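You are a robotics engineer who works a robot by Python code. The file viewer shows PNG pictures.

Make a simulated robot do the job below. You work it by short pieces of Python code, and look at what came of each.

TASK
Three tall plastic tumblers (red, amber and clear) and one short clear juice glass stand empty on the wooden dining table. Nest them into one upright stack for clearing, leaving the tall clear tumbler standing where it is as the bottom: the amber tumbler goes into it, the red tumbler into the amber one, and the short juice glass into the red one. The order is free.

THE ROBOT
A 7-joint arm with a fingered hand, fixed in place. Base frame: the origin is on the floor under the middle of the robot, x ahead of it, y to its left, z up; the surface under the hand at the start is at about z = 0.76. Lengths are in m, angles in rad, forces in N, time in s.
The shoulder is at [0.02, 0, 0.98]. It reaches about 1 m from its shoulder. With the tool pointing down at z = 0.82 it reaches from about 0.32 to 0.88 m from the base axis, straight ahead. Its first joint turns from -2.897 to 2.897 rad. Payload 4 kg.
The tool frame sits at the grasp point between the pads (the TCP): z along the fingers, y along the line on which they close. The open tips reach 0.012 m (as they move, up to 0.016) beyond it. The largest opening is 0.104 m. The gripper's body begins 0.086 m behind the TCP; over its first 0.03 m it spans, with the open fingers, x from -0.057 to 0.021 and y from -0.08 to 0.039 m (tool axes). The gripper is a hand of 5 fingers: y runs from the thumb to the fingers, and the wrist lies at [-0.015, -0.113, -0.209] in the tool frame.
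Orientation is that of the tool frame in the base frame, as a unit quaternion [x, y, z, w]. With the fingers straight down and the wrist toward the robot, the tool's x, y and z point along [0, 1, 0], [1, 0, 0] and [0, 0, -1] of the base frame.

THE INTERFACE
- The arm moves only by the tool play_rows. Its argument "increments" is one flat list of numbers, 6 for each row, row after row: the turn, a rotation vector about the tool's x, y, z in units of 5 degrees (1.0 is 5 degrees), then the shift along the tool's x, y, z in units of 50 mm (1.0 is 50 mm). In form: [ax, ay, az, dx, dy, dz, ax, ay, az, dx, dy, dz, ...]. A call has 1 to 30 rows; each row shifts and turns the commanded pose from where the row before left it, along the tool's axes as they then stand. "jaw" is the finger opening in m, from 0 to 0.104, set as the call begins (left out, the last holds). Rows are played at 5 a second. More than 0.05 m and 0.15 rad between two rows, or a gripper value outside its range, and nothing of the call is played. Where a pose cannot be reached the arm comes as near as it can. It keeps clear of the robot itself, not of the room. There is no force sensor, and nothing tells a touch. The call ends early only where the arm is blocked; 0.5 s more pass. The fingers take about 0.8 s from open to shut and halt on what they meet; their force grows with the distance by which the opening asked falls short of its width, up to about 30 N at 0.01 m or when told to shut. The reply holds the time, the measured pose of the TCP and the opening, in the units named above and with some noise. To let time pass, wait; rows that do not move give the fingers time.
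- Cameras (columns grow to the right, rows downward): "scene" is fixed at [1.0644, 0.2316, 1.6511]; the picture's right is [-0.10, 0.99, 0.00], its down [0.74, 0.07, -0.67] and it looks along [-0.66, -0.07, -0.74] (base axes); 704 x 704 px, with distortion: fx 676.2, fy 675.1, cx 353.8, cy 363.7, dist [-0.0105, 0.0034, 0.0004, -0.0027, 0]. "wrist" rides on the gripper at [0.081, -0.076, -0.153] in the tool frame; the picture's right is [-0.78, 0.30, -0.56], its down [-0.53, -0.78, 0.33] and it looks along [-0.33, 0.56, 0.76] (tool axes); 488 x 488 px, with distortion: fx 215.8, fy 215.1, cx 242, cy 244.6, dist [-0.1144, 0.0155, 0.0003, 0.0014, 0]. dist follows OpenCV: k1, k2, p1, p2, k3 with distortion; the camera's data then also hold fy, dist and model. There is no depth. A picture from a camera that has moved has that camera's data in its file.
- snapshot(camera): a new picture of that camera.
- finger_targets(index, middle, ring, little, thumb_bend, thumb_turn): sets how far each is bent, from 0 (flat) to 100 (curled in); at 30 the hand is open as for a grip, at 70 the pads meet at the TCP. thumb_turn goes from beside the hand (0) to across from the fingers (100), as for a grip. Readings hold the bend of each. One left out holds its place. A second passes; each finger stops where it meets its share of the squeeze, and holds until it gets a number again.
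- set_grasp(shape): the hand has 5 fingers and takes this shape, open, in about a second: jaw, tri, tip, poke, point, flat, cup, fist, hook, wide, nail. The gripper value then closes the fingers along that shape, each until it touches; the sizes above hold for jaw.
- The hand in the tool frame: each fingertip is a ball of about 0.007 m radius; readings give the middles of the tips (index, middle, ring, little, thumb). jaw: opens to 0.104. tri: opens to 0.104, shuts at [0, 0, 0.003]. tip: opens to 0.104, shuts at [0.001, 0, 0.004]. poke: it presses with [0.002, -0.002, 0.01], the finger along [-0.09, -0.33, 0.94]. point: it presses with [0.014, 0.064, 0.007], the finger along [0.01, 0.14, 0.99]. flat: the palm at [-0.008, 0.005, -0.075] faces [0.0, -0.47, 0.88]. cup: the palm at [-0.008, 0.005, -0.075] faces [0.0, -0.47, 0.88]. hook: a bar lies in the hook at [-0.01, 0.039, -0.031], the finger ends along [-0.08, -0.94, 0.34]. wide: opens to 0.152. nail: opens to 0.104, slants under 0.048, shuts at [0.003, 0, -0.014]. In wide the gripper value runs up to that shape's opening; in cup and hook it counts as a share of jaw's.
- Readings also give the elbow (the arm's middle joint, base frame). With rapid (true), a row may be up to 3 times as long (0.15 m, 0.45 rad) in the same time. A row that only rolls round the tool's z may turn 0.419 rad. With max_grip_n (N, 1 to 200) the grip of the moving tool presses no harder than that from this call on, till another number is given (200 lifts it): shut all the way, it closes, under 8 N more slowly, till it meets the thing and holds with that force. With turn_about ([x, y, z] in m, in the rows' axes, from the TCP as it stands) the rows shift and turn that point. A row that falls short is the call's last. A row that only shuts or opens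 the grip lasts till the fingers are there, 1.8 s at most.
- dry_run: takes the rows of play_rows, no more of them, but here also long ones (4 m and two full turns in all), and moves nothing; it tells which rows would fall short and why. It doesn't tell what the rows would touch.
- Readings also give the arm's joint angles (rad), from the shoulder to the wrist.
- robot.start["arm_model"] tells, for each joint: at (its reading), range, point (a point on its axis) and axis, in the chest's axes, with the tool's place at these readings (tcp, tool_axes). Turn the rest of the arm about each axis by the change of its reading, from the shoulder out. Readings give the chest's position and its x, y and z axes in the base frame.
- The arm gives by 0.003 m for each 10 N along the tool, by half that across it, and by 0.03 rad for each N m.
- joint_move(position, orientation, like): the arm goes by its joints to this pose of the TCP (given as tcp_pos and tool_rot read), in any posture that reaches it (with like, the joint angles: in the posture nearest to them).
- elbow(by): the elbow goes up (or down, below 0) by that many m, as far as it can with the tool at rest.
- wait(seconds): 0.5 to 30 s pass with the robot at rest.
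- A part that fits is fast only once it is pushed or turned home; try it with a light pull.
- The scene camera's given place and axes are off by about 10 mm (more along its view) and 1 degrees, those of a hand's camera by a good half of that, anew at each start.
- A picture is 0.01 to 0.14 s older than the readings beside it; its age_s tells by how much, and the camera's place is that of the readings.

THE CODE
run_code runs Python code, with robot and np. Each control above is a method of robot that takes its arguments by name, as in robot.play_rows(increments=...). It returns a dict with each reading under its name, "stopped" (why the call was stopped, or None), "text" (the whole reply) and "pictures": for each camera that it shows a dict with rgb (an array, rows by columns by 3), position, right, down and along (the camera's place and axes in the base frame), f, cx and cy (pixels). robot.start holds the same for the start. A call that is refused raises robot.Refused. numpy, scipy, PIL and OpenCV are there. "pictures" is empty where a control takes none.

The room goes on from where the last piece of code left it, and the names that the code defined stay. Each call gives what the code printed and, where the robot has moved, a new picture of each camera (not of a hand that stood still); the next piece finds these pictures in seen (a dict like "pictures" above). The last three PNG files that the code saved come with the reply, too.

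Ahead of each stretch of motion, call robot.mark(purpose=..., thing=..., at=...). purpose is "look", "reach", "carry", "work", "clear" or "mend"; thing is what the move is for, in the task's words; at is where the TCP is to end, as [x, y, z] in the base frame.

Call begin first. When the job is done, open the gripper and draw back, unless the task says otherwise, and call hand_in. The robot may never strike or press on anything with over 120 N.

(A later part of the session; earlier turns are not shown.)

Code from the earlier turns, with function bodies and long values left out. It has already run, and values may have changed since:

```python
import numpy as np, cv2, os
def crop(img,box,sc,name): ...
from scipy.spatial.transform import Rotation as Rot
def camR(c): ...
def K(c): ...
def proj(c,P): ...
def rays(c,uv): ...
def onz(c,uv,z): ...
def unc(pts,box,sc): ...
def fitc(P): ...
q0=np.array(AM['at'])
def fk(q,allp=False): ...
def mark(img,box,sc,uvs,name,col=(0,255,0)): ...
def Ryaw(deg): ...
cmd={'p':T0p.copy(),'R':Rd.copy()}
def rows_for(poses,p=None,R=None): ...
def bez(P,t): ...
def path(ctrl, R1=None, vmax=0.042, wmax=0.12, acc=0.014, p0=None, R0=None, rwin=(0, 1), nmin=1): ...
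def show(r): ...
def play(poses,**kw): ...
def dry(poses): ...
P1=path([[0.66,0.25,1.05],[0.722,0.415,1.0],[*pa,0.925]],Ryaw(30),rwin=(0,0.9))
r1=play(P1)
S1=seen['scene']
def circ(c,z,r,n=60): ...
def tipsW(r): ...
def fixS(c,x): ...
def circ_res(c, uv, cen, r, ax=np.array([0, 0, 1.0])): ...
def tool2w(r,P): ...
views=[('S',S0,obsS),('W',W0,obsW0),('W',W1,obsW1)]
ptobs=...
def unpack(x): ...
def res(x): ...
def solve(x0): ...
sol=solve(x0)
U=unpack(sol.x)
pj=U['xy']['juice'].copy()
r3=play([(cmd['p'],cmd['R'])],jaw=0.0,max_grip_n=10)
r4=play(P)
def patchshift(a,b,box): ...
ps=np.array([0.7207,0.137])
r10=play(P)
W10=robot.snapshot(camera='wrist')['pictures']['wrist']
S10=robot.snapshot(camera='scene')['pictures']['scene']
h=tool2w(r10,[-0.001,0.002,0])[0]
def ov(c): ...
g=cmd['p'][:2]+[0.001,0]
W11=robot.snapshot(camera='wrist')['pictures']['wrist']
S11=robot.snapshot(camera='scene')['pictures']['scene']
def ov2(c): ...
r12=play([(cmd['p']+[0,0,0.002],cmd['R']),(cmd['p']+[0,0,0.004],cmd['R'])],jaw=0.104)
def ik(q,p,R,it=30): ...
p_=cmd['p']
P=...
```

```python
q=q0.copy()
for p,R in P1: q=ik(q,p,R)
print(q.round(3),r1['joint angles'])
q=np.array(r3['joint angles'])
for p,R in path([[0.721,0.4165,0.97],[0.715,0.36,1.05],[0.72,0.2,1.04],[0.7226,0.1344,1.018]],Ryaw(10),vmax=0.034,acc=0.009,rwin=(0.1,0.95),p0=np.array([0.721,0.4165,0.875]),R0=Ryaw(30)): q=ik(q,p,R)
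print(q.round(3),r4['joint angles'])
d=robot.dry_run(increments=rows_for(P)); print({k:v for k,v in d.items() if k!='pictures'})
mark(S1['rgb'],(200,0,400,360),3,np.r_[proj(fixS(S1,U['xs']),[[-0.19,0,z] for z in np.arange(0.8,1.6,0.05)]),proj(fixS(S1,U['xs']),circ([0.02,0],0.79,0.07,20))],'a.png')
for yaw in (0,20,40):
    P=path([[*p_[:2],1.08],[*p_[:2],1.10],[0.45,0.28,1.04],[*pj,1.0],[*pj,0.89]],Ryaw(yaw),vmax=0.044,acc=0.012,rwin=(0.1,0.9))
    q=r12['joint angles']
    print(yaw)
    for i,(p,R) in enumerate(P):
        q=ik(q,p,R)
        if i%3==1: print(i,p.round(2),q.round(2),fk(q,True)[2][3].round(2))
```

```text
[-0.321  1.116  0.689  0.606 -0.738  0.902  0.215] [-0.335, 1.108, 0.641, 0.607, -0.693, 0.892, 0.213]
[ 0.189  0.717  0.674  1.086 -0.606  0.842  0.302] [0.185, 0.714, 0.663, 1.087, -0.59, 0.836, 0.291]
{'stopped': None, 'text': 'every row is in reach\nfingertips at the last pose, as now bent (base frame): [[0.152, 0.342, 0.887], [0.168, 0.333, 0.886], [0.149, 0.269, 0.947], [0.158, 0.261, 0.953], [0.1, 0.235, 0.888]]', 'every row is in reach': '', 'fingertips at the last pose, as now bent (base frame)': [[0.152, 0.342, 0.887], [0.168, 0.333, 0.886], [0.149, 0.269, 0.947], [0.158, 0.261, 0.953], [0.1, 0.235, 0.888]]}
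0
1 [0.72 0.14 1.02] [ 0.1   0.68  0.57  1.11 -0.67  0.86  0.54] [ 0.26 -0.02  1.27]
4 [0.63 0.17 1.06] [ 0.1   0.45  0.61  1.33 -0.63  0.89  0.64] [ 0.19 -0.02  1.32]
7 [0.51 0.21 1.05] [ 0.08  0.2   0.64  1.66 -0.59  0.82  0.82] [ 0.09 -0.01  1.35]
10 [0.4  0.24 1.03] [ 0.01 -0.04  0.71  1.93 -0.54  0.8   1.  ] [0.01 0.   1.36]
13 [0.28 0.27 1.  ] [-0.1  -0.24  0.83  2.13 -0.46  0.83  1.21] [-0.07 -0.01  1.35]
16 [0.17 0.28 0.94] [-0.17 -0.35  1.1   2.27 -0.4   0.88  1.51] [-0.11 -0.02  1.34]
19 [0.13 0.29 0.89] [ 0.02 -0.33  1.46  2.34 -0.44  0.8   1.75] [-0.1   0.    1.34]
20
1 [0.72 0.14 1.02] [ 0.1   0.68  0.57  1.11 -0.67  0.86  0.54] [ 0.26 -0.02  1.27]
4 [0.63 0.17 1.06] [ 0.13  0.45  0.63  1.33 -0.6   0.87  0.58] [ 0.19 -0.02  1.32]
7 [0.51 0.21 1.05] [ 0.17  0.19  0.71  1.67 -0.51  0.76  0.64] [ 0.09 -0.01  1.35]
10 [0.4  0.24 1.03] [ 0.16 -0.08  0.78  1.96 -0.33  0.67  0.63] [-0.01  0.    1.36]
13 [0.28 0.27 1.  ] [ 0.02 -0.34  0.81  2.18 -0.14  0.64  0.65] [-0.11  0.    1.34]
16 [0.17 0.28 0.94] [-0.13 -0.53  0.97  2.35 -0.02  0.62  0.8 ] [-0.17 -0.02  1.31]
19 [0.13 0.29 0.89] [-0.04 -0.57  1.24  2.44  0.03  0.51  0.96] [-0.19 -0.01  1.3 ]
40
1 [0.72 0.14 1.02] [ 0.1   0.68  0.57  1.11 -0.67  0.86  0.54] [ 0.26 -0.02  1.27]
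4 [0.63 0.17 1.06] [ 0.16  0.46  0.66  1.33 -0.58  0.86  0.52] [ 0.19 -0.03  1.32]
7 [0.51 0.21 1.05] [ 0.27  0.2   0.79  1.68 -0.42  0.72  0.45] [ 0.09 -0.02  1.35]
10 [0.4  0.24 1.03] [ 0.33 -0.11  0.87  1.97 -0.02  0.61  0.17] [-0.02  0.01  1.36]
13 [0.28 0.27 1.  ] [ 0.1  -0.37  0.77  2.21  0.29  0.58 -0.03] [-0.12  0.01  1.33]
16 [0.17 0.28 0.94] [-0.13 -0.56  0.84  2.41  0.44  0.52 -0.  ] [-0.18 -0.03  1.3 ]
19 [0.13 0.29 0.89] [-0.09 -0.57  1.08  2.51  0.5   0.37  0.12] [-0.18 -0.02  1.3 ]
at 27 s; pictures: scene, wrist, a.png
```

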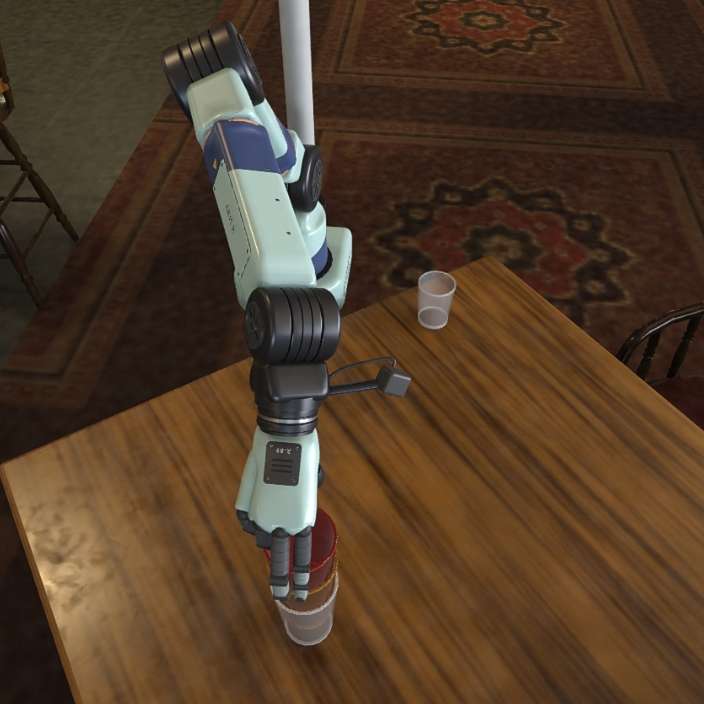

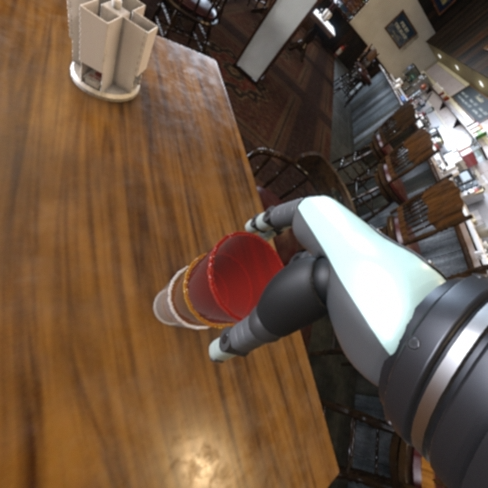

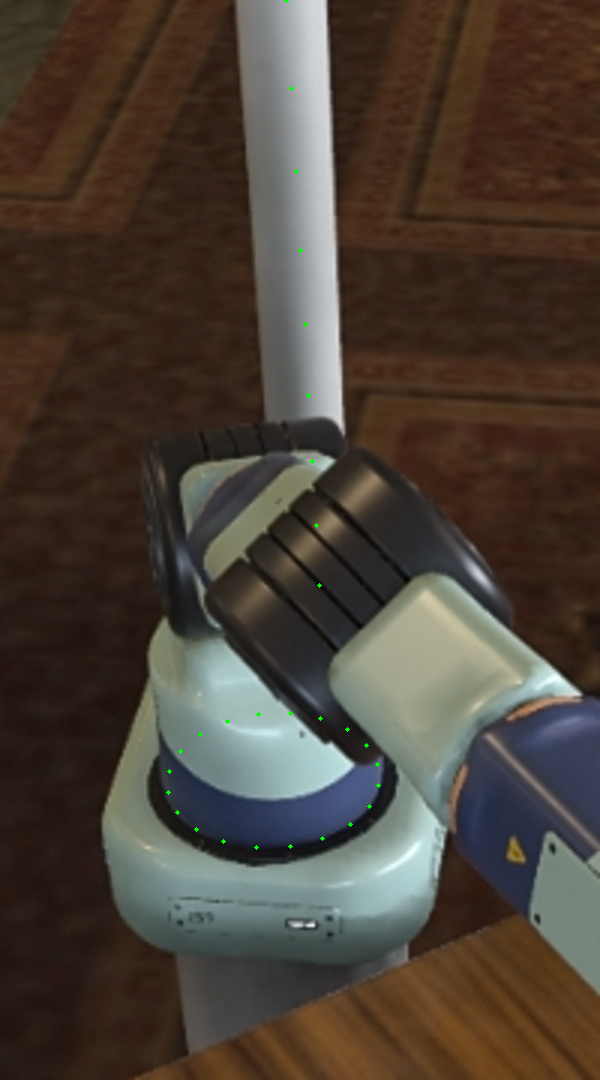

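```python
def simq(P,q):
    Q=[]
    for p,R in P: q=ik(q,p,R,6); Q.append(q)
    return np.array(Q)
def mastd(q):
    pts=fk(q,True)[2]; seg=np.r_[np.linspace(pts[2],pts[3],6),np.linspace(pts[3],pts[5],8)]
    return np.linalg.norm(seg[:,:2]-[-0.17,0],axis=1).min()
out=[]
for yaw in (-30,-15,0,20,40,60,75,90,110):
  for mid in ([0.45,0.28,1.04],[0.5,0.5,1.04],[0.45,0.65,1.04]):
    for rw in ((0.1,0.9),(0.1,0.5),(0.5,0.9)):
        P=path([[*p_[:2],1.08],[*p_[:2],1.10],mid,[*pj,1.0],[*pj,0.89]],Ryaw(yaw),vmax=0.044,acc=0.012,rwin=rw,wmax=0.14)
        Q=simq(P+[(np.r_[pj,0.865],Ryaw(yaw)),(np.r_[pj,0.844],Ryaw(yaw))],r12['joint angles'])
        out.append((min(mastd(q) for q in Q),yaw,mid,rw,len(P),Q[-1].round(2),np.abs(np.diff(Q,axis=0)).sum().round(1),np.abs(np.diff(Q,axis=0)).max().round(2)))
for o in sorted(out,key=lambda o:-o[0])[:30]: print(round(o[0],3),*o[1:])
```

```text
0.242 110 [0.45, 0.65, 1.04] (0.1, 0.5) 36 [ 0.53  0.61  1.59  2.45 -0.27  0.31 -0.75] 8.8 0.13
0.24 110 [0.5, 0.5, 1.04] (0.1, 0.5) 36 [ 0.53  0.59  1.58  2.45 -0.21  0.3  -0.8 ] 8.9 0.14
0.235 110 [0.45, 0.65, 1.04] (0.1, 0.9) 21 [ 0.53  0.62  1.59  2.45 -0.32  0.31 -0.7 ] 7.1 0.13
0.234 110 [0.45, 0.28, 1.04] (0.1, 0.5) 36 [ 0.53  0.55  1.57  2.45 -0.08  0.3  -0.92] 9.4 0.15
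0.227 110 [0.5, 0.5, 1.04] (0.1, 0.9) 20 [ 0.53  0.59  1.58  2.45 -0.21  0.3  -0.81] 7.5 0.13
0.22 90 [0.45, 0.65, 1.04] (0.1, 0.5) 30 [ 0.65  0.37  1.71  2.54 -0.19  0.1  -0.41] 9.1 0.2
0.218 90 [0.5, 0.5, 1.04] (0.1, 0.5) 30 [ 0.65  0.36  1.71  2.54 -0.11  0.1  -0.5 ] 9.3 0.21
0.213 90 [0.45, 0.28, 1.04] (0.1, 0.5) 30 [ 0.66  0.34  1.71  2.54  0.08  0.1  -0.68] 10.1 0.23
0.212 90 [0.45, 0.65, 1.04] (0.1, 0.9) 21 [ 0.65  0.36  1.71  2.54 -0.14  0.1  -0.47] 8.6 0.23
0.208 110 [0.45, 0.28, 1.04] (0.1, 0.9) 20 [ 0.53  0.5   1.55  2.45  0.1   0.3  -1.1 ] 9.0 0.18
0.205 90 [0.5, 0.5, 1.04] (0.1, 0.9) 20 [ 0.65  0.35  1.71  2.54  0.02  0.1  -0.62] 9.2 0.25
0.201 75 [0.45, 0.65, 1.04] (0.1, 0.5) 26 [ 0.96  0.16  2.08  2.58 -0.28  0.01  0.05] 10.0 0.26
0.2 -30 [0.45, 0.65, 1.04] (0.5, 0.9) 21 [-0.9   0.32  0.73  2.22 -0.78  1.24  2.64] 6.6 0.16
0.2 75 [0.5, 0.5, 1.04] (0.1, 0.5) 26 [ 0.96  0.16  2.08  2.58 -0.17  0.01 -0.06] 10.2 0.29
0.2 -30 [0.45, 0.65, 1.04] (0.1, 0.9) 21 [-0.93  0.31  0.69  2.22 -0.77  1.23  2.63] 6.7 0.12
0.199 -30 [0.5, 0.5, 1.04] (0.5, 0.9) 20 [-0.82  0.34  0.83  2.22 -0.8   1.27  2.67] 6.6 0.18
0.199 -30 [0.5, 0.5, 1.04] (0.1, 0.9) 20 [-0.87  0.32  0.77  2.22 -0.79  1.25  2.65] 6.7 0.13
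0.199 -30 [0.45, 0.65, 1.04] (0.1, 0.5) 21 [-0.96  0.3   0.66  2.22 -0.76  1.23  2.63] 6.9 0.16
0.198 -30 [0.5, 0.5, 1.04] (0.1, 0.5) 20 [-0.91  0.31  0.72  2.22 -0.78  1.24  2.64] 6.8 0.17
0.196 75 [0.45, 0.28, 1.04] (0.1, 0.5) 26 [ 0.97  0.16  2.08  2.58  0.05  0.01 -0.28] 11.0 0.35
0.193 90 [0.45, 0.28, 1.04] (0.1, 0.9) 20 [ 0.66  0.33  1.72  2.54  0.2   0.1  -0.8 ] 10.7 0.5
0.193 -15 [0.45, 0.65, 1.04] (0.5, 0.9) 21 [-0.84  0.25  0.8   2.3  -0.89  1.13  2.5 ] 6.4 0.13
0.193 -15 [0.45, 0.65, 1.04] (0.1, 0.9) 21 [-0.86  0.25  0.78  2.3  -0.89  1.13  2.5 ] 6.5 0.11
0.193 -15 [0.45, 0.65, 1.04] (0.1, 0.5) 21 [-0.88  0.24  0.76  2.3  -0.88  1.12  2.49] 6.6 0.12
0.19 -15 [0.5, 0.5, 1.04] (0.5, 0.9) 20 [-0.75  0.28  0.9   2.3  -0.92  1.16  2.53] 6.4 0.14
0.19 -15 [0.5, 0.5, 1.04] (0.1, 0.9) 20 [-0.79  0.27  0.87  2.3  -0.91  1.15  2.52] 6.5 0.12
0.19 -15 [0.5, 0.5, 1.04] (0.1, 0.5) 20 [-0.81  0.26  0.83  2.3  -0.9   1.14  2.51] 6.5 0.13
0.188 -30 [0.45, 0.28, 1.04] (0.1, 0.5) 20 [-0.78  0.35  0.87  2.22 -0.82  1.28  2.68] 7.0 0.15
0.184 60 [0.45, 0.65, 1.04] (0.1, 0.5) 22 [ 1.84  0.09  3.06  2.59 -1.57  0.11  1.71] 12.5 0.58
0.175 -30 [0.45, 0.28, 1.04] (0.1, 0.9) 20 [-0.71  0.39  0.96  2.22 -0.85  1.31  2.71] 7.0 0.18
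at 27 s; pictures: none, as the robot has not moved
```

```python
robot.mark(purpose='reach',thing='short juice glass',at=[*pj,0.844])
P=path([[*p_[:2],1.09],[*p_[:2],1.10],[0.5,0.5,1.04],[*pj,1.0],[*pj,0.888]],Ryaw(-15),vmax=0.044,acc=0.011,rwin=(0.1,0.9))
for p,_ in P[:5]: print(p.round(4))
d=robot.dry_run(increments=rows_for(P)); print(d['text'][:40]); assert 'every row is in reach' in d['text']
r13=play(P)
W13=robot.snapshot(camera='wrist')['pictures']['wrist']; S13=robot.snapshot(camera='scene')['pictures']['scene']
def ovj(c): return np.r_[proj(c,circ(pj,0.8486,0.0337)),proj(c,circ(pj,0.7613,0.0274,30))]
mark(W13['rgb'],(150,215,290,365),7,ovj(fixS(W13,U['xw'])),'a.png')
mark(S13['rgb'],(385,200,495,345),7,np.r_[ovj(fixS(S13,U['xs'])),proj(fixS(S13,U['xs']),tipsW(r13)[[0,1,4]])],'b.png')
mark(S13['rgb'],(240,490,355,655),6,ov2(fixS(S13,U['xs'])),'c.png')
```

```text
[0.7197 0.138  0.9935]
[0.7191 0.139  1.0146]
[0.7124 0.1479 1.0437]
[0.6879 0.1755 1.0624]
[0.6572 0.204  1.0664]
every row is in reach
fingertips at the 
t 31.6 stopped None tcp [0.1292, 0.2874, 0.8878] err mm [-0.7  1.3 -0.2] rot err deg [0.18 0.14 0.05] grip 0.1021
 bend [31.0, 30.0, 95.0, 96.0, 30.0, 97.0] tips [[0.0089, 0.0578, 0.0035], [-0.0083, 0.06, 0.0037], [-0.0244, -0.0073, -0.0565], [-0.0366, -0.0087, -0.0607], [0.0003, -0.0597, 0.0022]]
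 q [-0.766, 0.099, 0.846, 2.262, -0.754, 1.169, 2.314] elbow [0.0474, 0.0254, 1.3571]
at 32 s; pictures: scene, wrist, a.png, b.png, c.png
```

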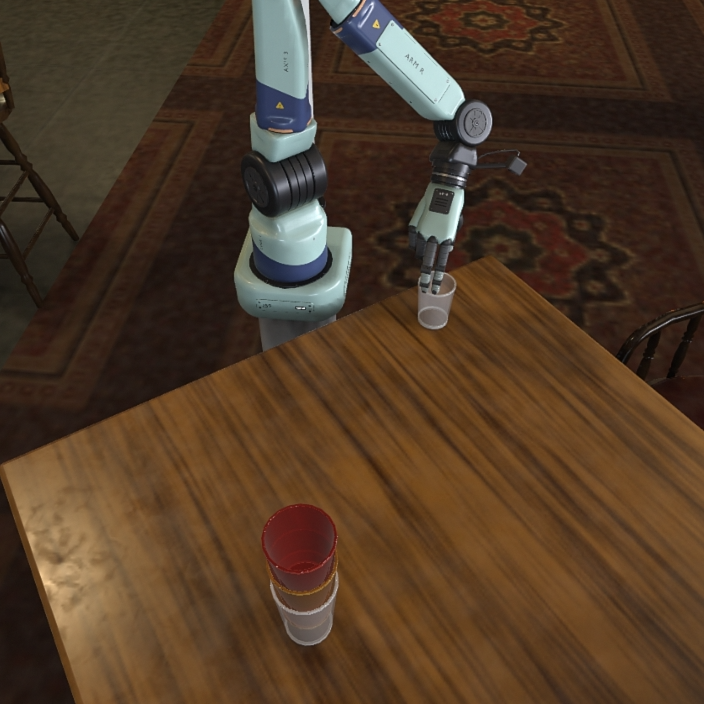

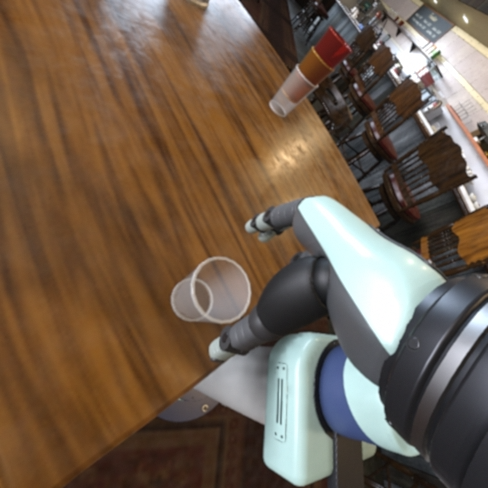

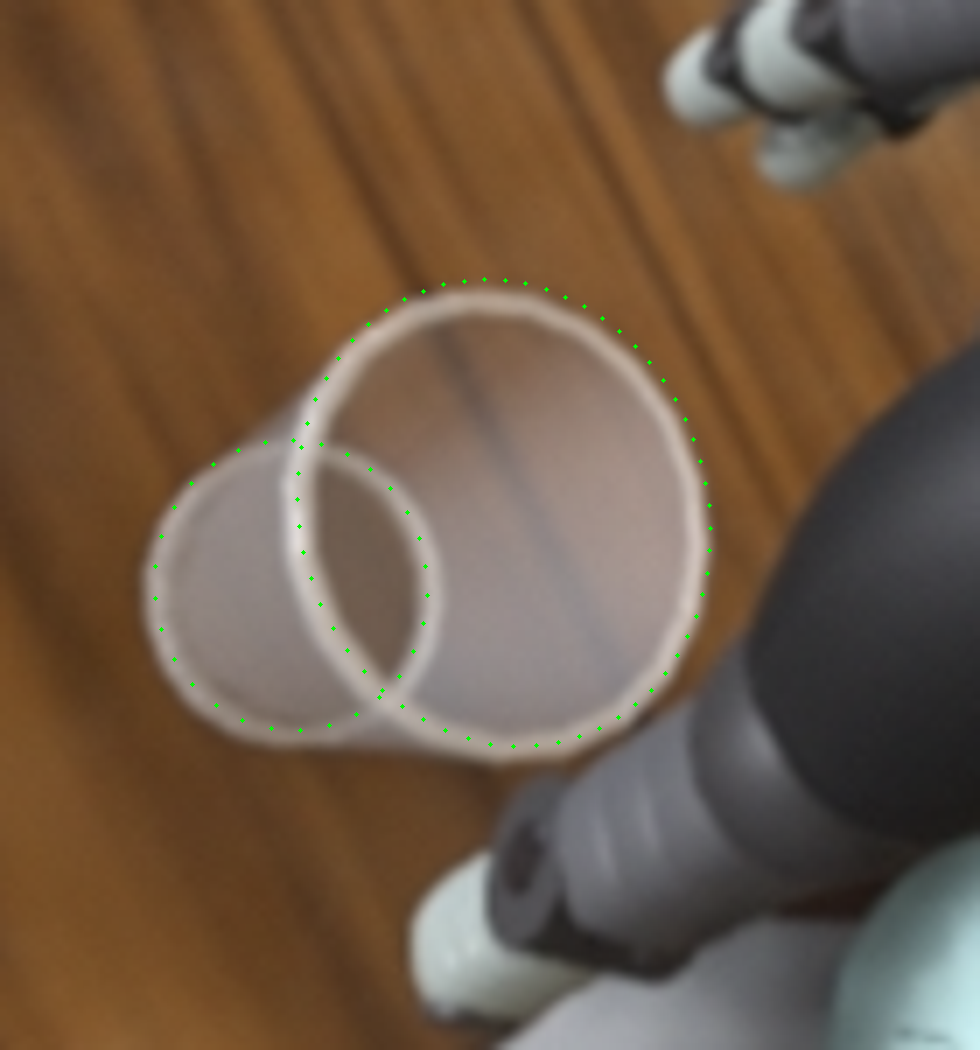

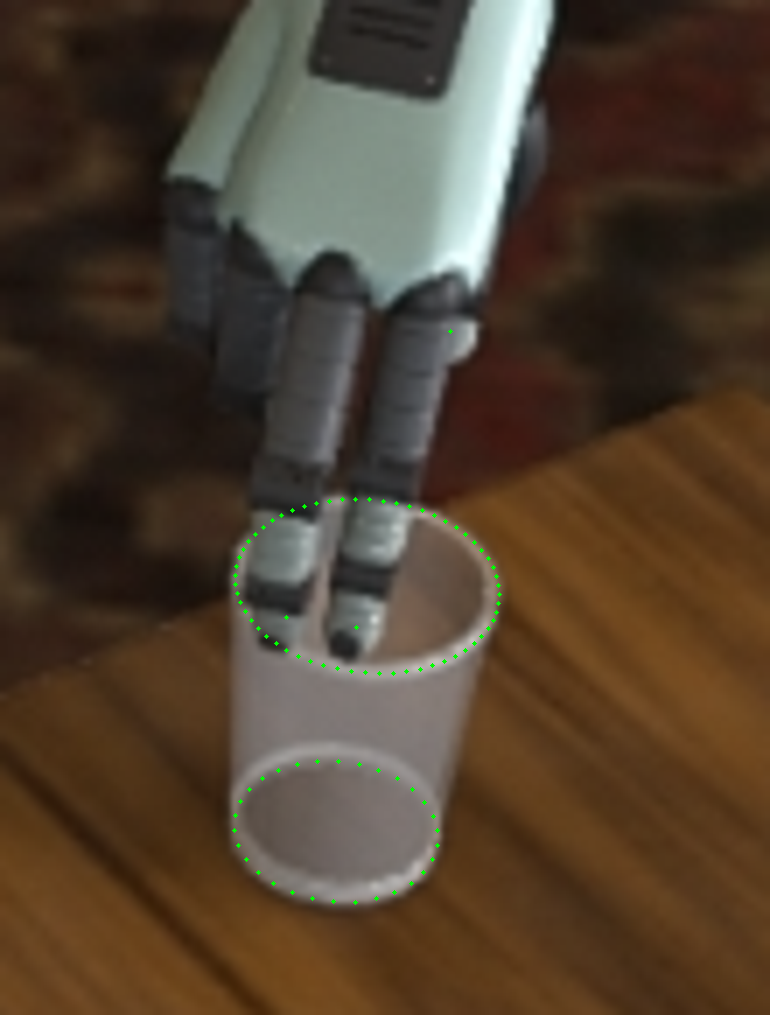

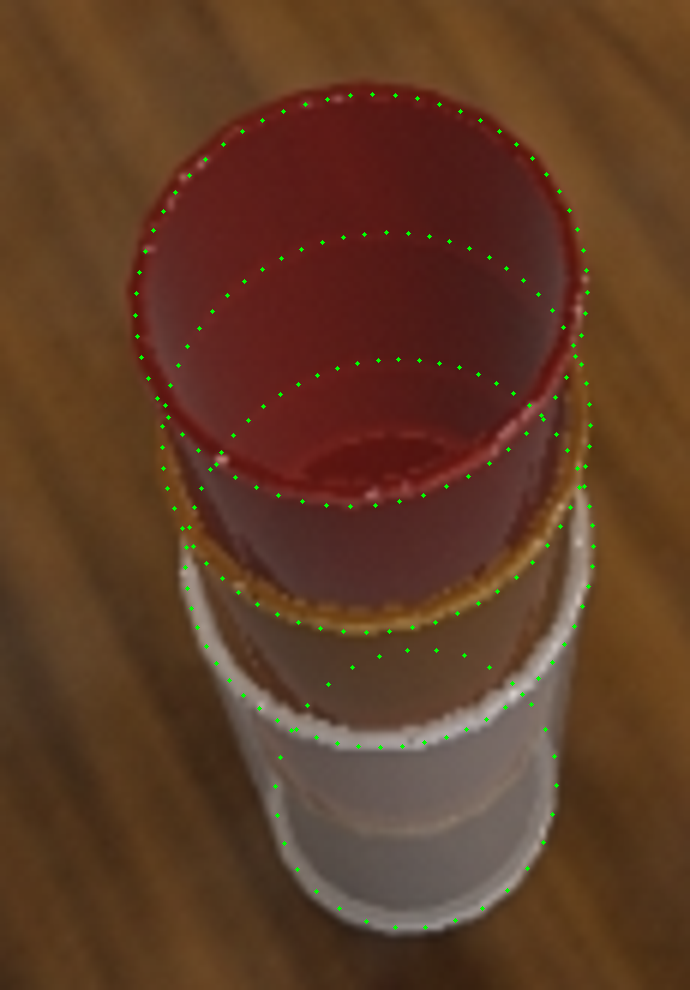

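```python
G=(150,215)
rimj=unc([(480,287),(560,304),(630,350),(685,425),(711,530),(700,630),(660,705),(600,748),(520,764),(440,745),(315,630),(286,545),(286,470),(310,395),(355,335),(415,298)],G,7)
basej=unc([(143,590),(157,520),(200,468),(255,443),(155,665),(195,718),(270,747)],G,7)
views.append(('W',W13,{'juice':(rimj,basej)}))
ptobs.append(('S',S13,tipsW(r13)[[0]],unc([(352,632)],(385,200),7),np.array([0.8])))
sol=solve(sol.x); U2=unpack(sol.x)
pj=U2['xy']['juice'].copy(); zj=U2['zt']+U2['Hj']; print(pj,zj)
R_=Ryaw(-15)
gj=pj+R_[:2,1]*0.0015-R_[:2,0]*0.0008
print(gj)
assert np.linalg.norm(gj-cmd['p'][:2])<0.005 and abs(zj-0.8486)<0.004
r14=play(path([[*gj,0.88],[*gj,0.87],[*gj,zj-0.0055]],vmax=0.016,acc=0.007),jaw=0.09)
W14=robot.snapshot(camera='wrist')['pictures']['wrist']
def ovj(c): return np.r_[proj(c,circ(pj,zj,U2['rrj'])),proj(c,circ(pj,U2['zt'],U2['rbj'],30))]
c=fixS(W14,U2['xw'])
mark(W14['rgb'],(160,210,310,370),6,np.r_[ovj(c),proj(c,tipsW(r14))],'a.png')
print('glass in tool',(np.r_[pj,zj]-r14['tcp_pos'])@Rot.from_quat(r14['tool_rot']).as_matrix())
```

```text
xs [ 0.0069  0.0054 -0.004  -0.0072 -0.      0.0066] [0.0022 0.0024 0.0016 0.0023 0.002  0.0012]
xw [-0.0067 -0.0009  0.0033 -0.0011  0.0026 -0.0005] [0.0029 0.0025 0.0014 0.0008 0.0008 0.0009]
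zt 0.7616 0.0012
H 0.1211 0.001
rr 0.04 0.0003
rb 0.0307 0.0004
Hj 0.087 0.0013
rrj 0.0339 0.0004
rbj 0.0282 0.0007
bias 0.5968 0.2174
red [0.7082 0.0265] [0.0007 0.0007]
clear [0.7214 0.1345] [0.0006 0.0007]
amber [0.7202 0.4171] [0.0006 0.0005]
juice [0.1279 0.2867] [0.0006 0.0007]
cost 17.689282986099375 230
[0.1278835  0.28666483] 0.848600096325524
[0.12912534 0.28550387]
t 33.1 stopped None tcp [0.1288, 0.2866, 0.8429] err mm [-0.3  1.1 -0.2] rot err deg [ 0.11  0.23 -0.11] grip 0.0911
 bend [35.0, 35.0, 95.0, 96.0, 35.0, 98.0] tips [[0.0088, 0.0522, 0.0047], [-0.0089, 0.0519, 0.0035], [-0.0244, -0.0073, -0.0565], [-0.0366, -0.0087, -0.0607], [0.0005, -0.0529, 0.0032]]
 q [-0.773, 0.276, 0.881, 2.3, -0.911, 1.152, 2.524] elbow [0.0923, 0.0713, 1.3491]
glass in tool [-0.00017157 -0.00092672 -0.00569623]
at 33 s; pictures: scene, wrist, a.png
```

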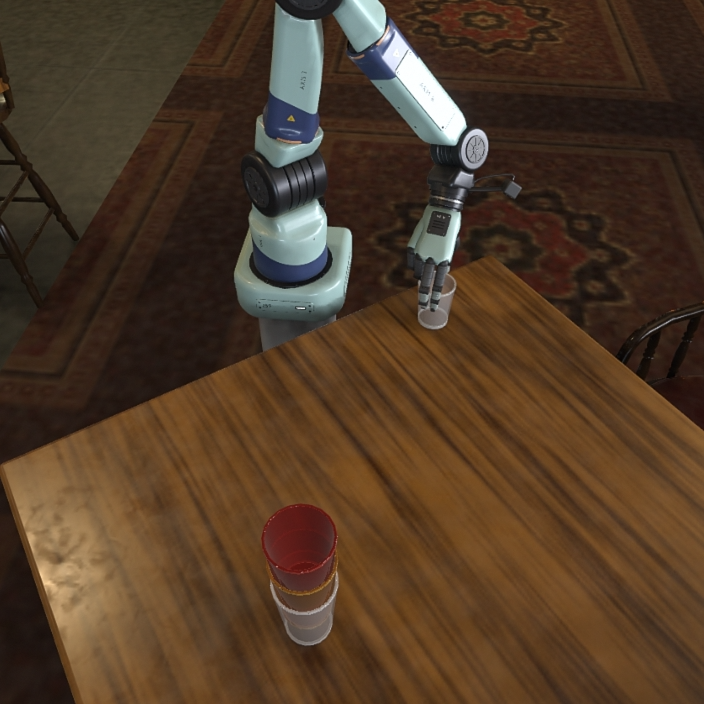

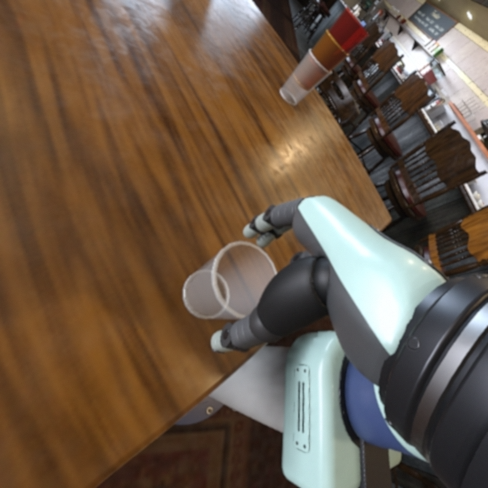

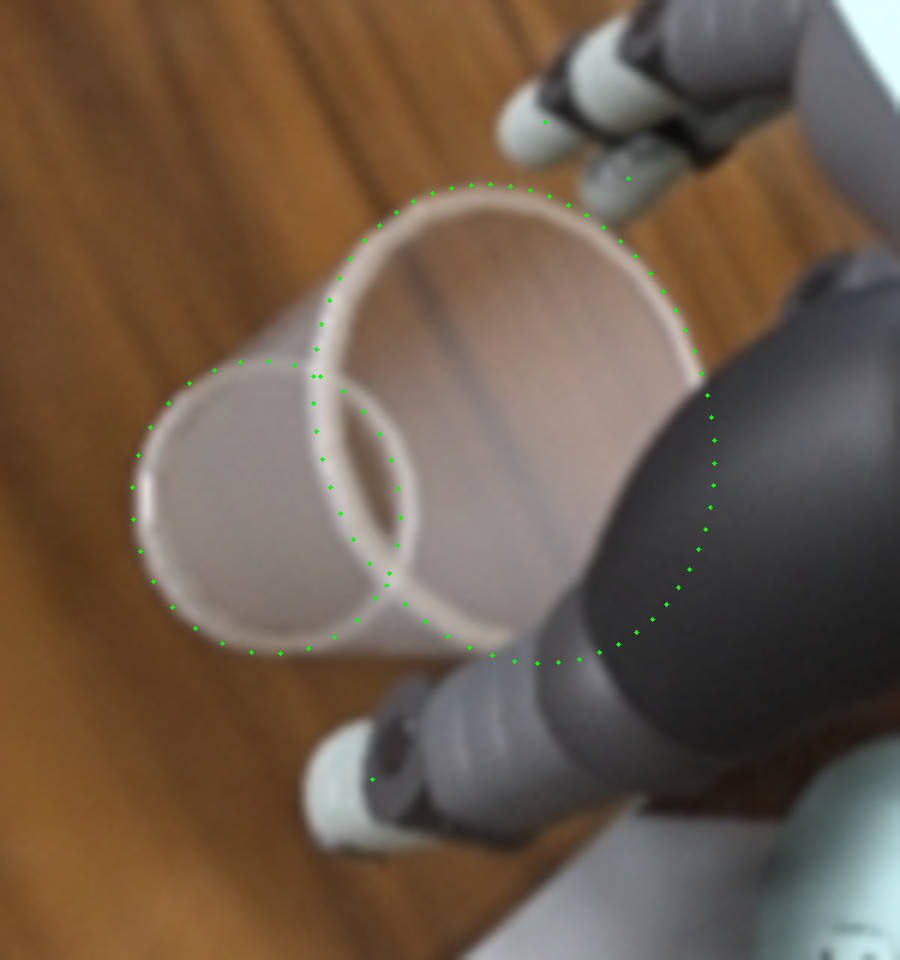

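```python
r15=play([(cmd['p'],cmd['R'])]*2,jaw=0.0,max_grip_n=10)
W15=robot.snapshot(camera='wrist')['pictures']['wrist']
c=fixS(W15,U2['xw'])
mark(W15['rgb'],(160,210,310,370),6,np.r_[ovj(c),proj(c,tipsW(r15))],'a.png')
```

```text
t 35.4 stopped None tcp [0.1288, 0.2865, 0.8428] err mm [-0.3  1.  -0.3] rot err deg [ 0.11  0.23 -0.11] grip 0.0586
 bend [49.0, 49.0, 100.0, 100.0, 46.0, 99.0] tips [[0.0091, 0.0342, 0.0042], [-0.0086, 0.0347, 0.0041], [-0.0246, -0.0069, -0.0632], [-0.0362, -0.0079, -0.068], [0.0001, -0.0394, 0.0046]]
 q [-0.773, 0.276, 0.881, 2.3, -0.911, 1.152, 2.525] elbow [0.0923, 0.0713, 1.3491]
at 35 s; pictures: scene, wrist, a.png
```

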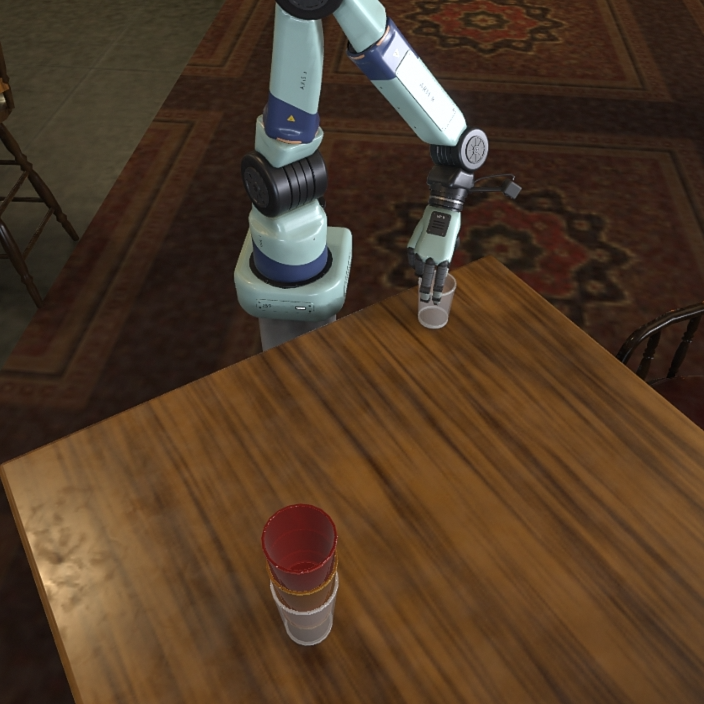

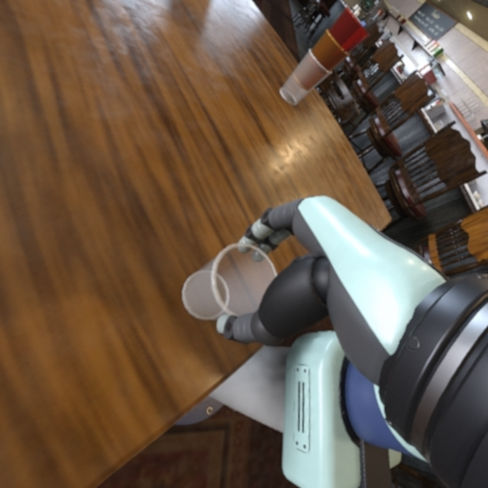

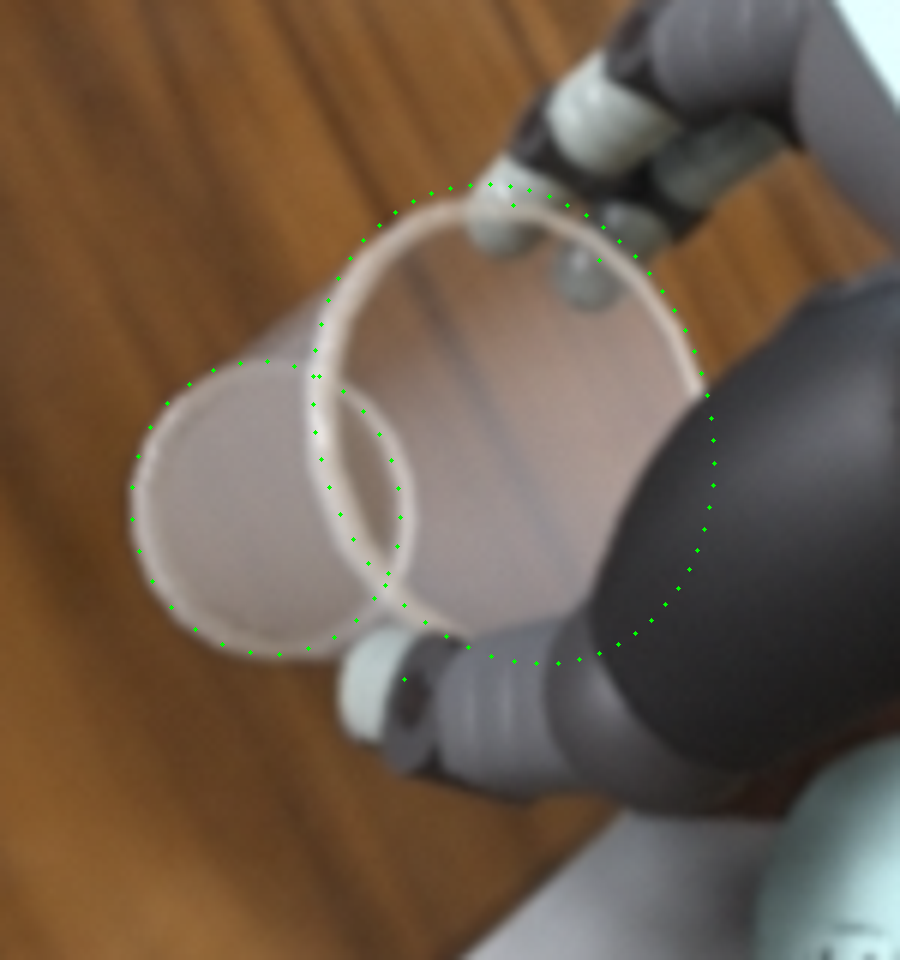

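```python
pt=np.array([0.7200,0.1364]); zr=0.989
g=pt+Ryaw(0)[:2,1]*0.0022
robot.mark(purpose='carry',thing='short juice glass',at=[*g,1.004])
p_=cmd['p']
P=path([[*p_[:2],1.0],[0.42,0.46,1.10],[0.68,0.19,1.14],[*g,1.092]],Ryaw(0),vmax=0.036,acc=0.008,rwin=(0.1,0.9))
Q=simq(P,r15['joint angles']); print(len(P),min(mastd(q) for q in Q),Q[-1].round(2))
for p,_ in P: print(p.round(3), round(np.linalg.norm(p[:2]-pt),3), round(p[2]-0.0815,3))
assert all(p[2]-0.0815>zr+0.018 for p,_ in P if np.linalg.norm(p[:2]-pt)<0.14)
d=robot.dry_run(increments=rows_for(P)); assert 'every row is in reach' in d['text']
r16=play(P)
W16=robot.snapshot(camera='wrist')['pictures']['wrist']; S16=robot.snapshot(camera='scene')['pictures']['scene']
h=tool2w(r16,[0,-0.0025,0])[0]
def ov(c): return np.r_[proj(c,circ(pt,zr,0.040)),proj(c,circ(h,h[2]+0.0057,0.0339)),proj(c,circ(h,h[2]-0.0813,0.0282,30))]
mark(W16['rgb'],(140,220,300,380),6,ov(fixS(W16,U2['xw'])),'a.png')
mark(S16['rgb'],(240,440,355,610),6,ov(fixS(S16,U2['xs'])),'b.png')
```

```text
25 0.18970183059524798 [ 0.07  0.67  0.57  0.92 -0.6   1.04  0.44]
[0.129 0.286 0.851] 0.609 0.769
[0.132 0.287 0.867] 0.607 0.785
[0.139 0.29  0.889] 0.601 0.807
[0.154 0.297 0.916] 0.589 0.834
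[0.176 0.305 0.942] 0.57 0.861
[0.201 0.313 0.965] 0.548 0.884
[0.229 0.319 0.986] 0.524 0.904
[0.259 0.324 1.004] 0.497 0.923
[0.291 0.327 1.02 ] 0.47 0.939
[0.323 0.327 1.035] 0.441 0.954
[0.356 0.326 1.049] 0.411 0.967
[0.389 0.322 1.061] 0.38 0.979
[0.422 0.316 1.071] 0.348 0.99
[0.455 0.307 1.081] 0.315 0.999
[0.488 0.297 1.089] 0.282 1.007
[0.52  0.284 1.096] 0.248 1.014
[0.552 0.269 1.101] 0.214 1.02
[0.583 0.252 1.106] 0.18 1.024
[0.613 0.233 1.109] 0.145 1.027
[0.641 0.213 1.11 ] 0.11 1.029
[0.669 0.19  1.109] 0.074 1.028
[0.692 0.169 1.106] 0.043 1.025
[0.708 0.153 1.101] 0.02 1.02
[0.718 0.142 1.096] 0.006 1.014
[0.722 0.136 1.092] 0.002 1.011
t 41.0 stopped None tcp [0.721, 0.1368, 1.0916] err mm [-1.2  0.4 -0.4] rot err deg [-0.16 -0.16 -0.08] grip 0.058
 bend [49.0, 49.0, 100.0, 100.0, 46.0, 99.0] tips [[0.0091, 0.0342, 0.0042], [-0.0089, 0.0338, 0.0039], [-0.0257, -0.0048, -0.0641], [-0.038, -0.0047, -0.0696], [0.0001, -0.0394, 0.0046]]
 q [0.065, 0.665, 0.557, 0.92, -0.59, 1.033, 0.433] elbow [0.2552, -0.0178, 1.2799]
at 41 s; pictures: scene, wrist, a.png, b.png
```

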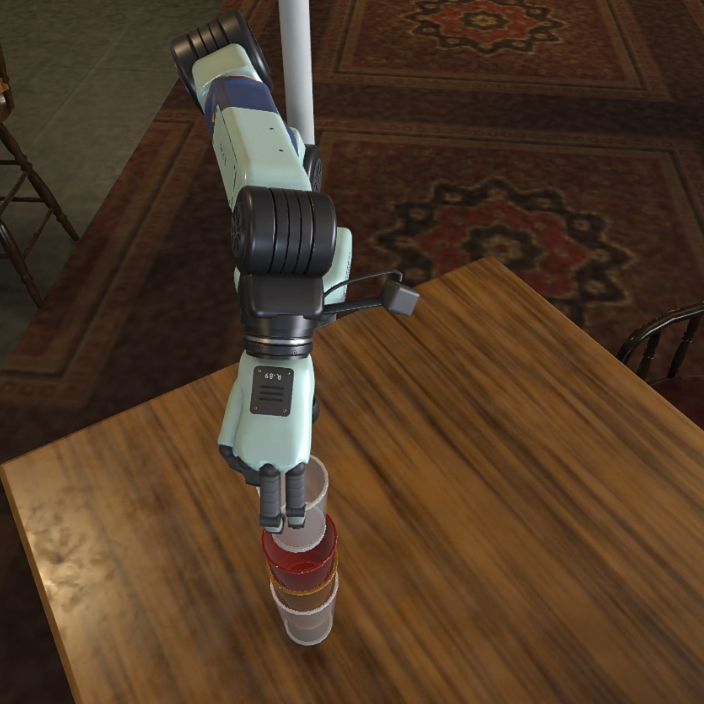

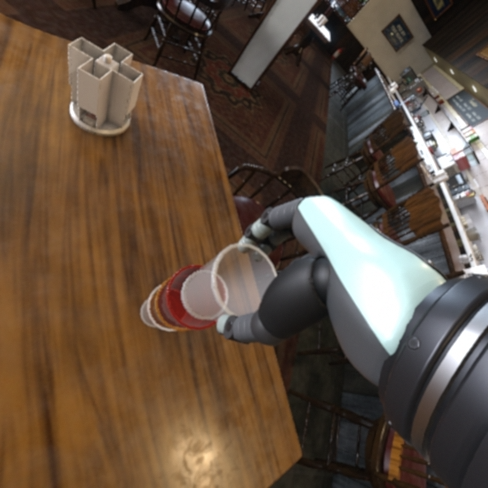

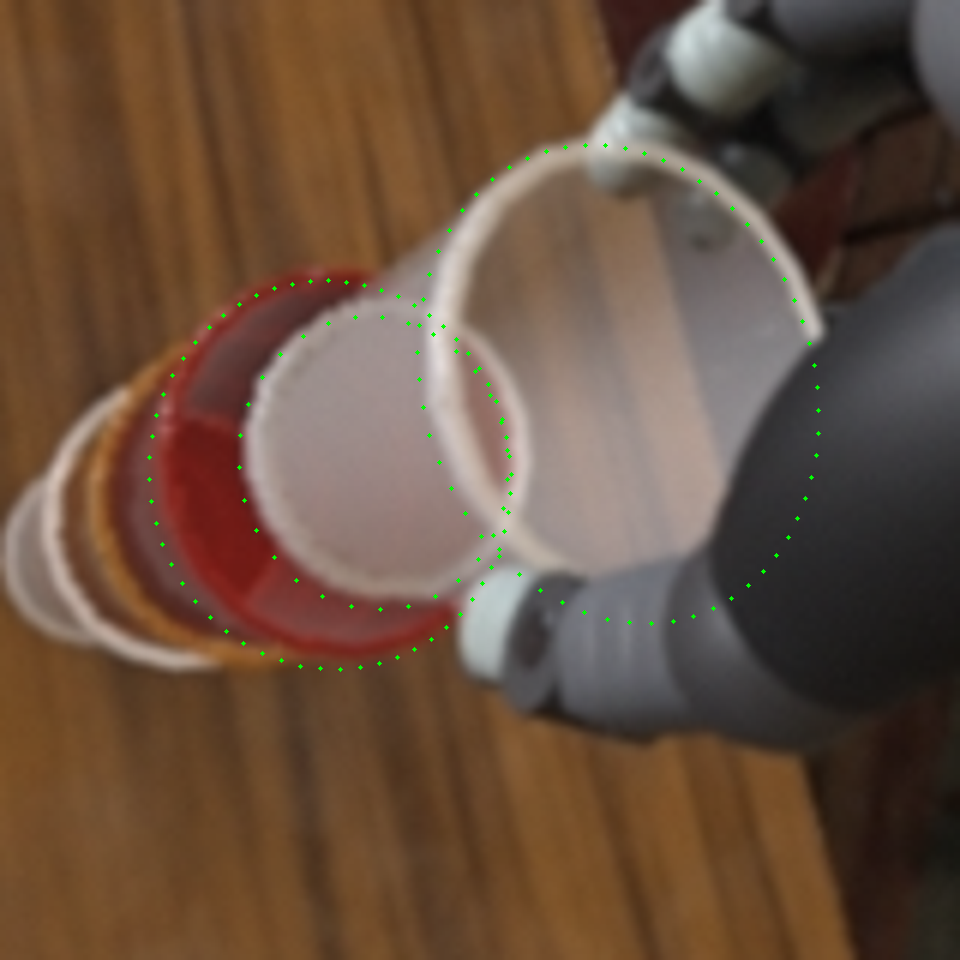

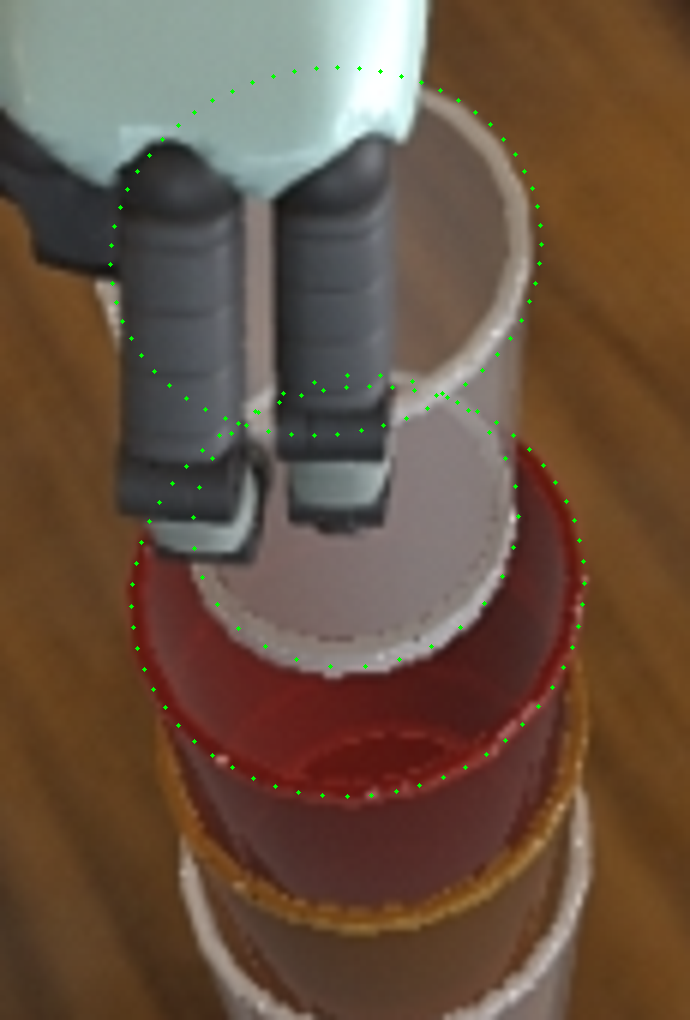

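```python
g=cmd['p'][:2]+[0.0,0.0008]
r17=play(path([[*g,1.07],[*g,1.0045]],vmax=0.016,acc=0.004))
W17=robot.snapshot(camera='wrist')['pictures']['wrist']; S17=robot.snapshot(camera='scene')['pictures']['scene']
h=tool2w(r17,[0,-0.0025,0])[0]
mark(W17['rgb'],(150,210,310,370),6,np.r_[ov(fixS(W17,U2['xw'])),proj(fixS(W17,U2['xw']),tipsW(r17))],'a.png')
crop(S17['rgb'],(240,470,355,650),6,'b.png')
```

```text
t 43.2 stopped None tcp [0.7228, 0.1366, 1.0053] err mm [ 0.6 -0.6  0.8] rot err deg [-0.16 -0.16 -0.08] grip 0.0575
 bend [50.0, 49.0, 100.0, 100.0, 47.0, 100.0] tips [[0.0091, 0.0342, 0.0042], [-0.0081, 0.0344, 0.0038], [-0.025, -0.0042, -0.0652], [-0.038, -0.0047, -0.0696], [0.0001, -0.0394, 0.0046]]
 q [0.072, 0.686, 0.499, 1.115, -0.621, 0.824, 0.522] elbow [0.2597, -0.0172, 1.2731]
at 43 s; pictures: scene, wrist, a.png, b.png
```

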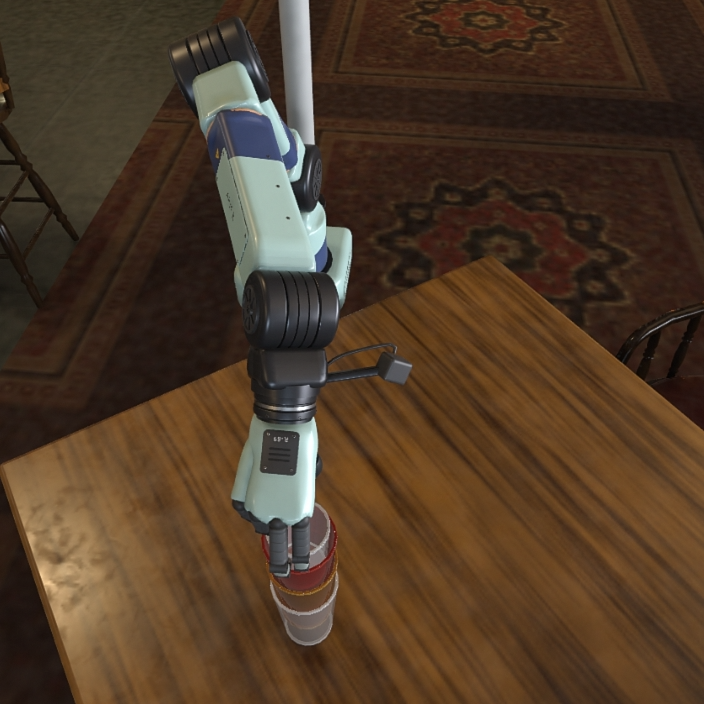

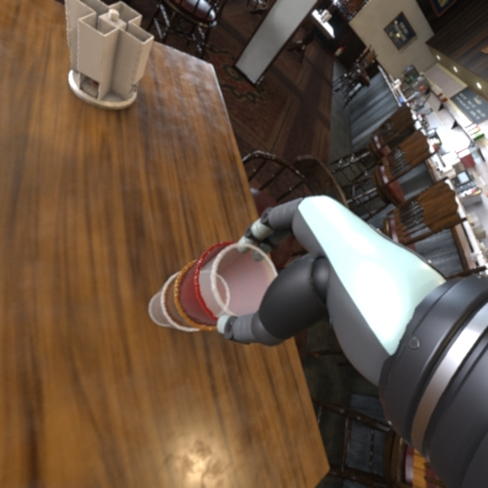

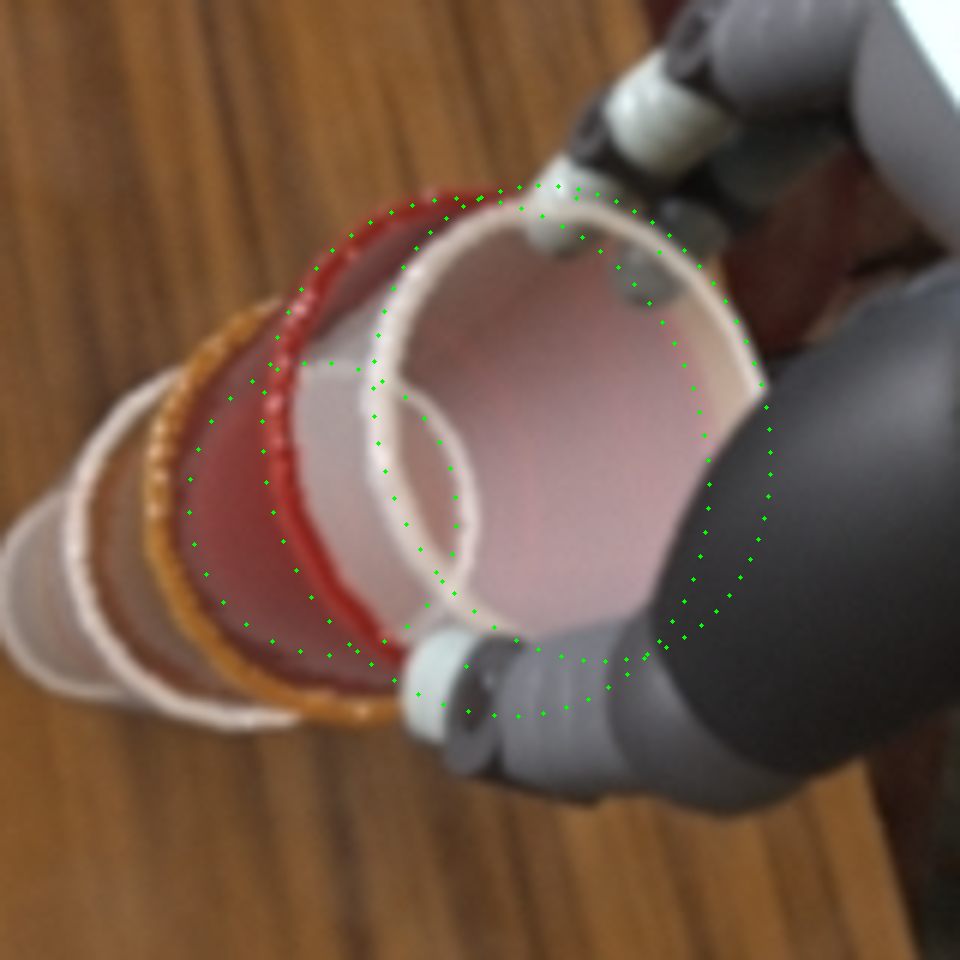

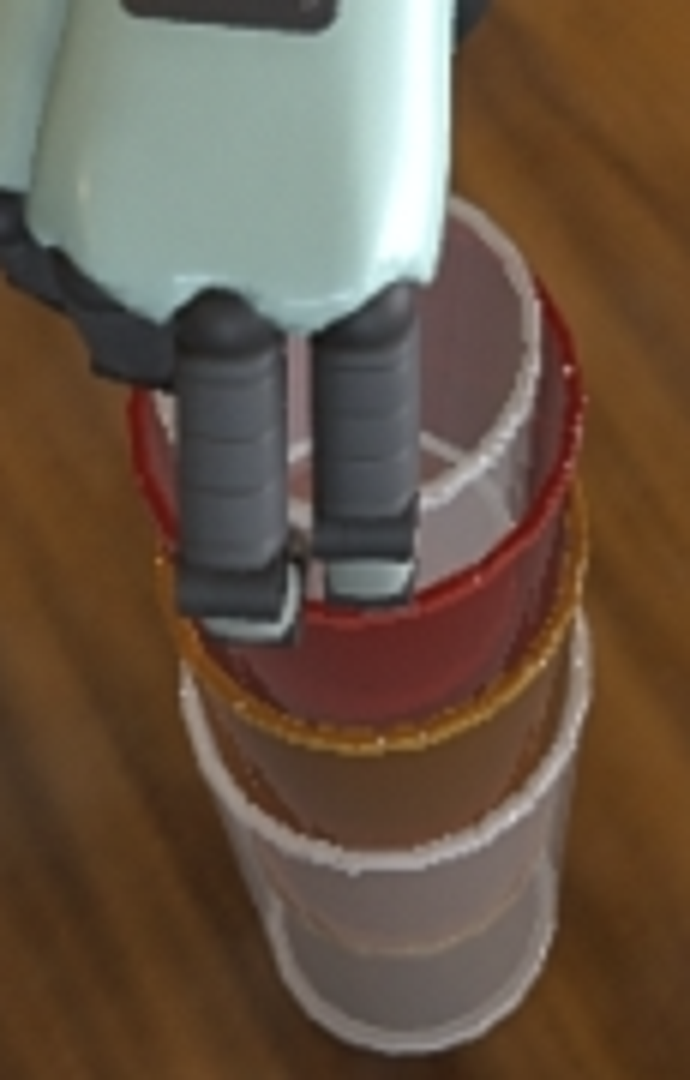

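```python
robot.mark(purpose='clear',thing='short juice glass',at=[0.63,0.09,1.12])
r18=play([(cmd['p'],cmd['R'])]*2,jaw=0.076)
W18=robot.snapshot(camera='wrist')['pictures']['wrist']; S18=robot.snapshot(camera='scene')['pictures']['scene']
crop(W18['rgb'],(140,210,310,370),6,'a.png')
crop(S18['rgb'],(240,470,355,650),6,'b.png')
```

```text
t 44.8 stopped None tcp [0.7228, 0.1365, 1.0051] err mm [ 0.6 -0.7  0.6] rot err deg [-0.16 -0.16 -0.08] grip 0.0769
 bend [40.0, 41.0, 95.0, 96.0, 40.0, 99.0] tips [[0.0089, 0.0458, 0.0042], [-0.0088, 0.0448, 0.0043], [-0.0253, -0.007, -0.0548], [-0.036, -0.0075, -0.0623], [-0.0002, -0.0457, 0.0027]]
 q [0.072, 0.686, 0.499, 1.114, -0.621, 0.826, 0.52] elbow [0.2597, -0.0172, 1.2731]
at 45 s; pictures: scene, wrist, a.png, b.png
```

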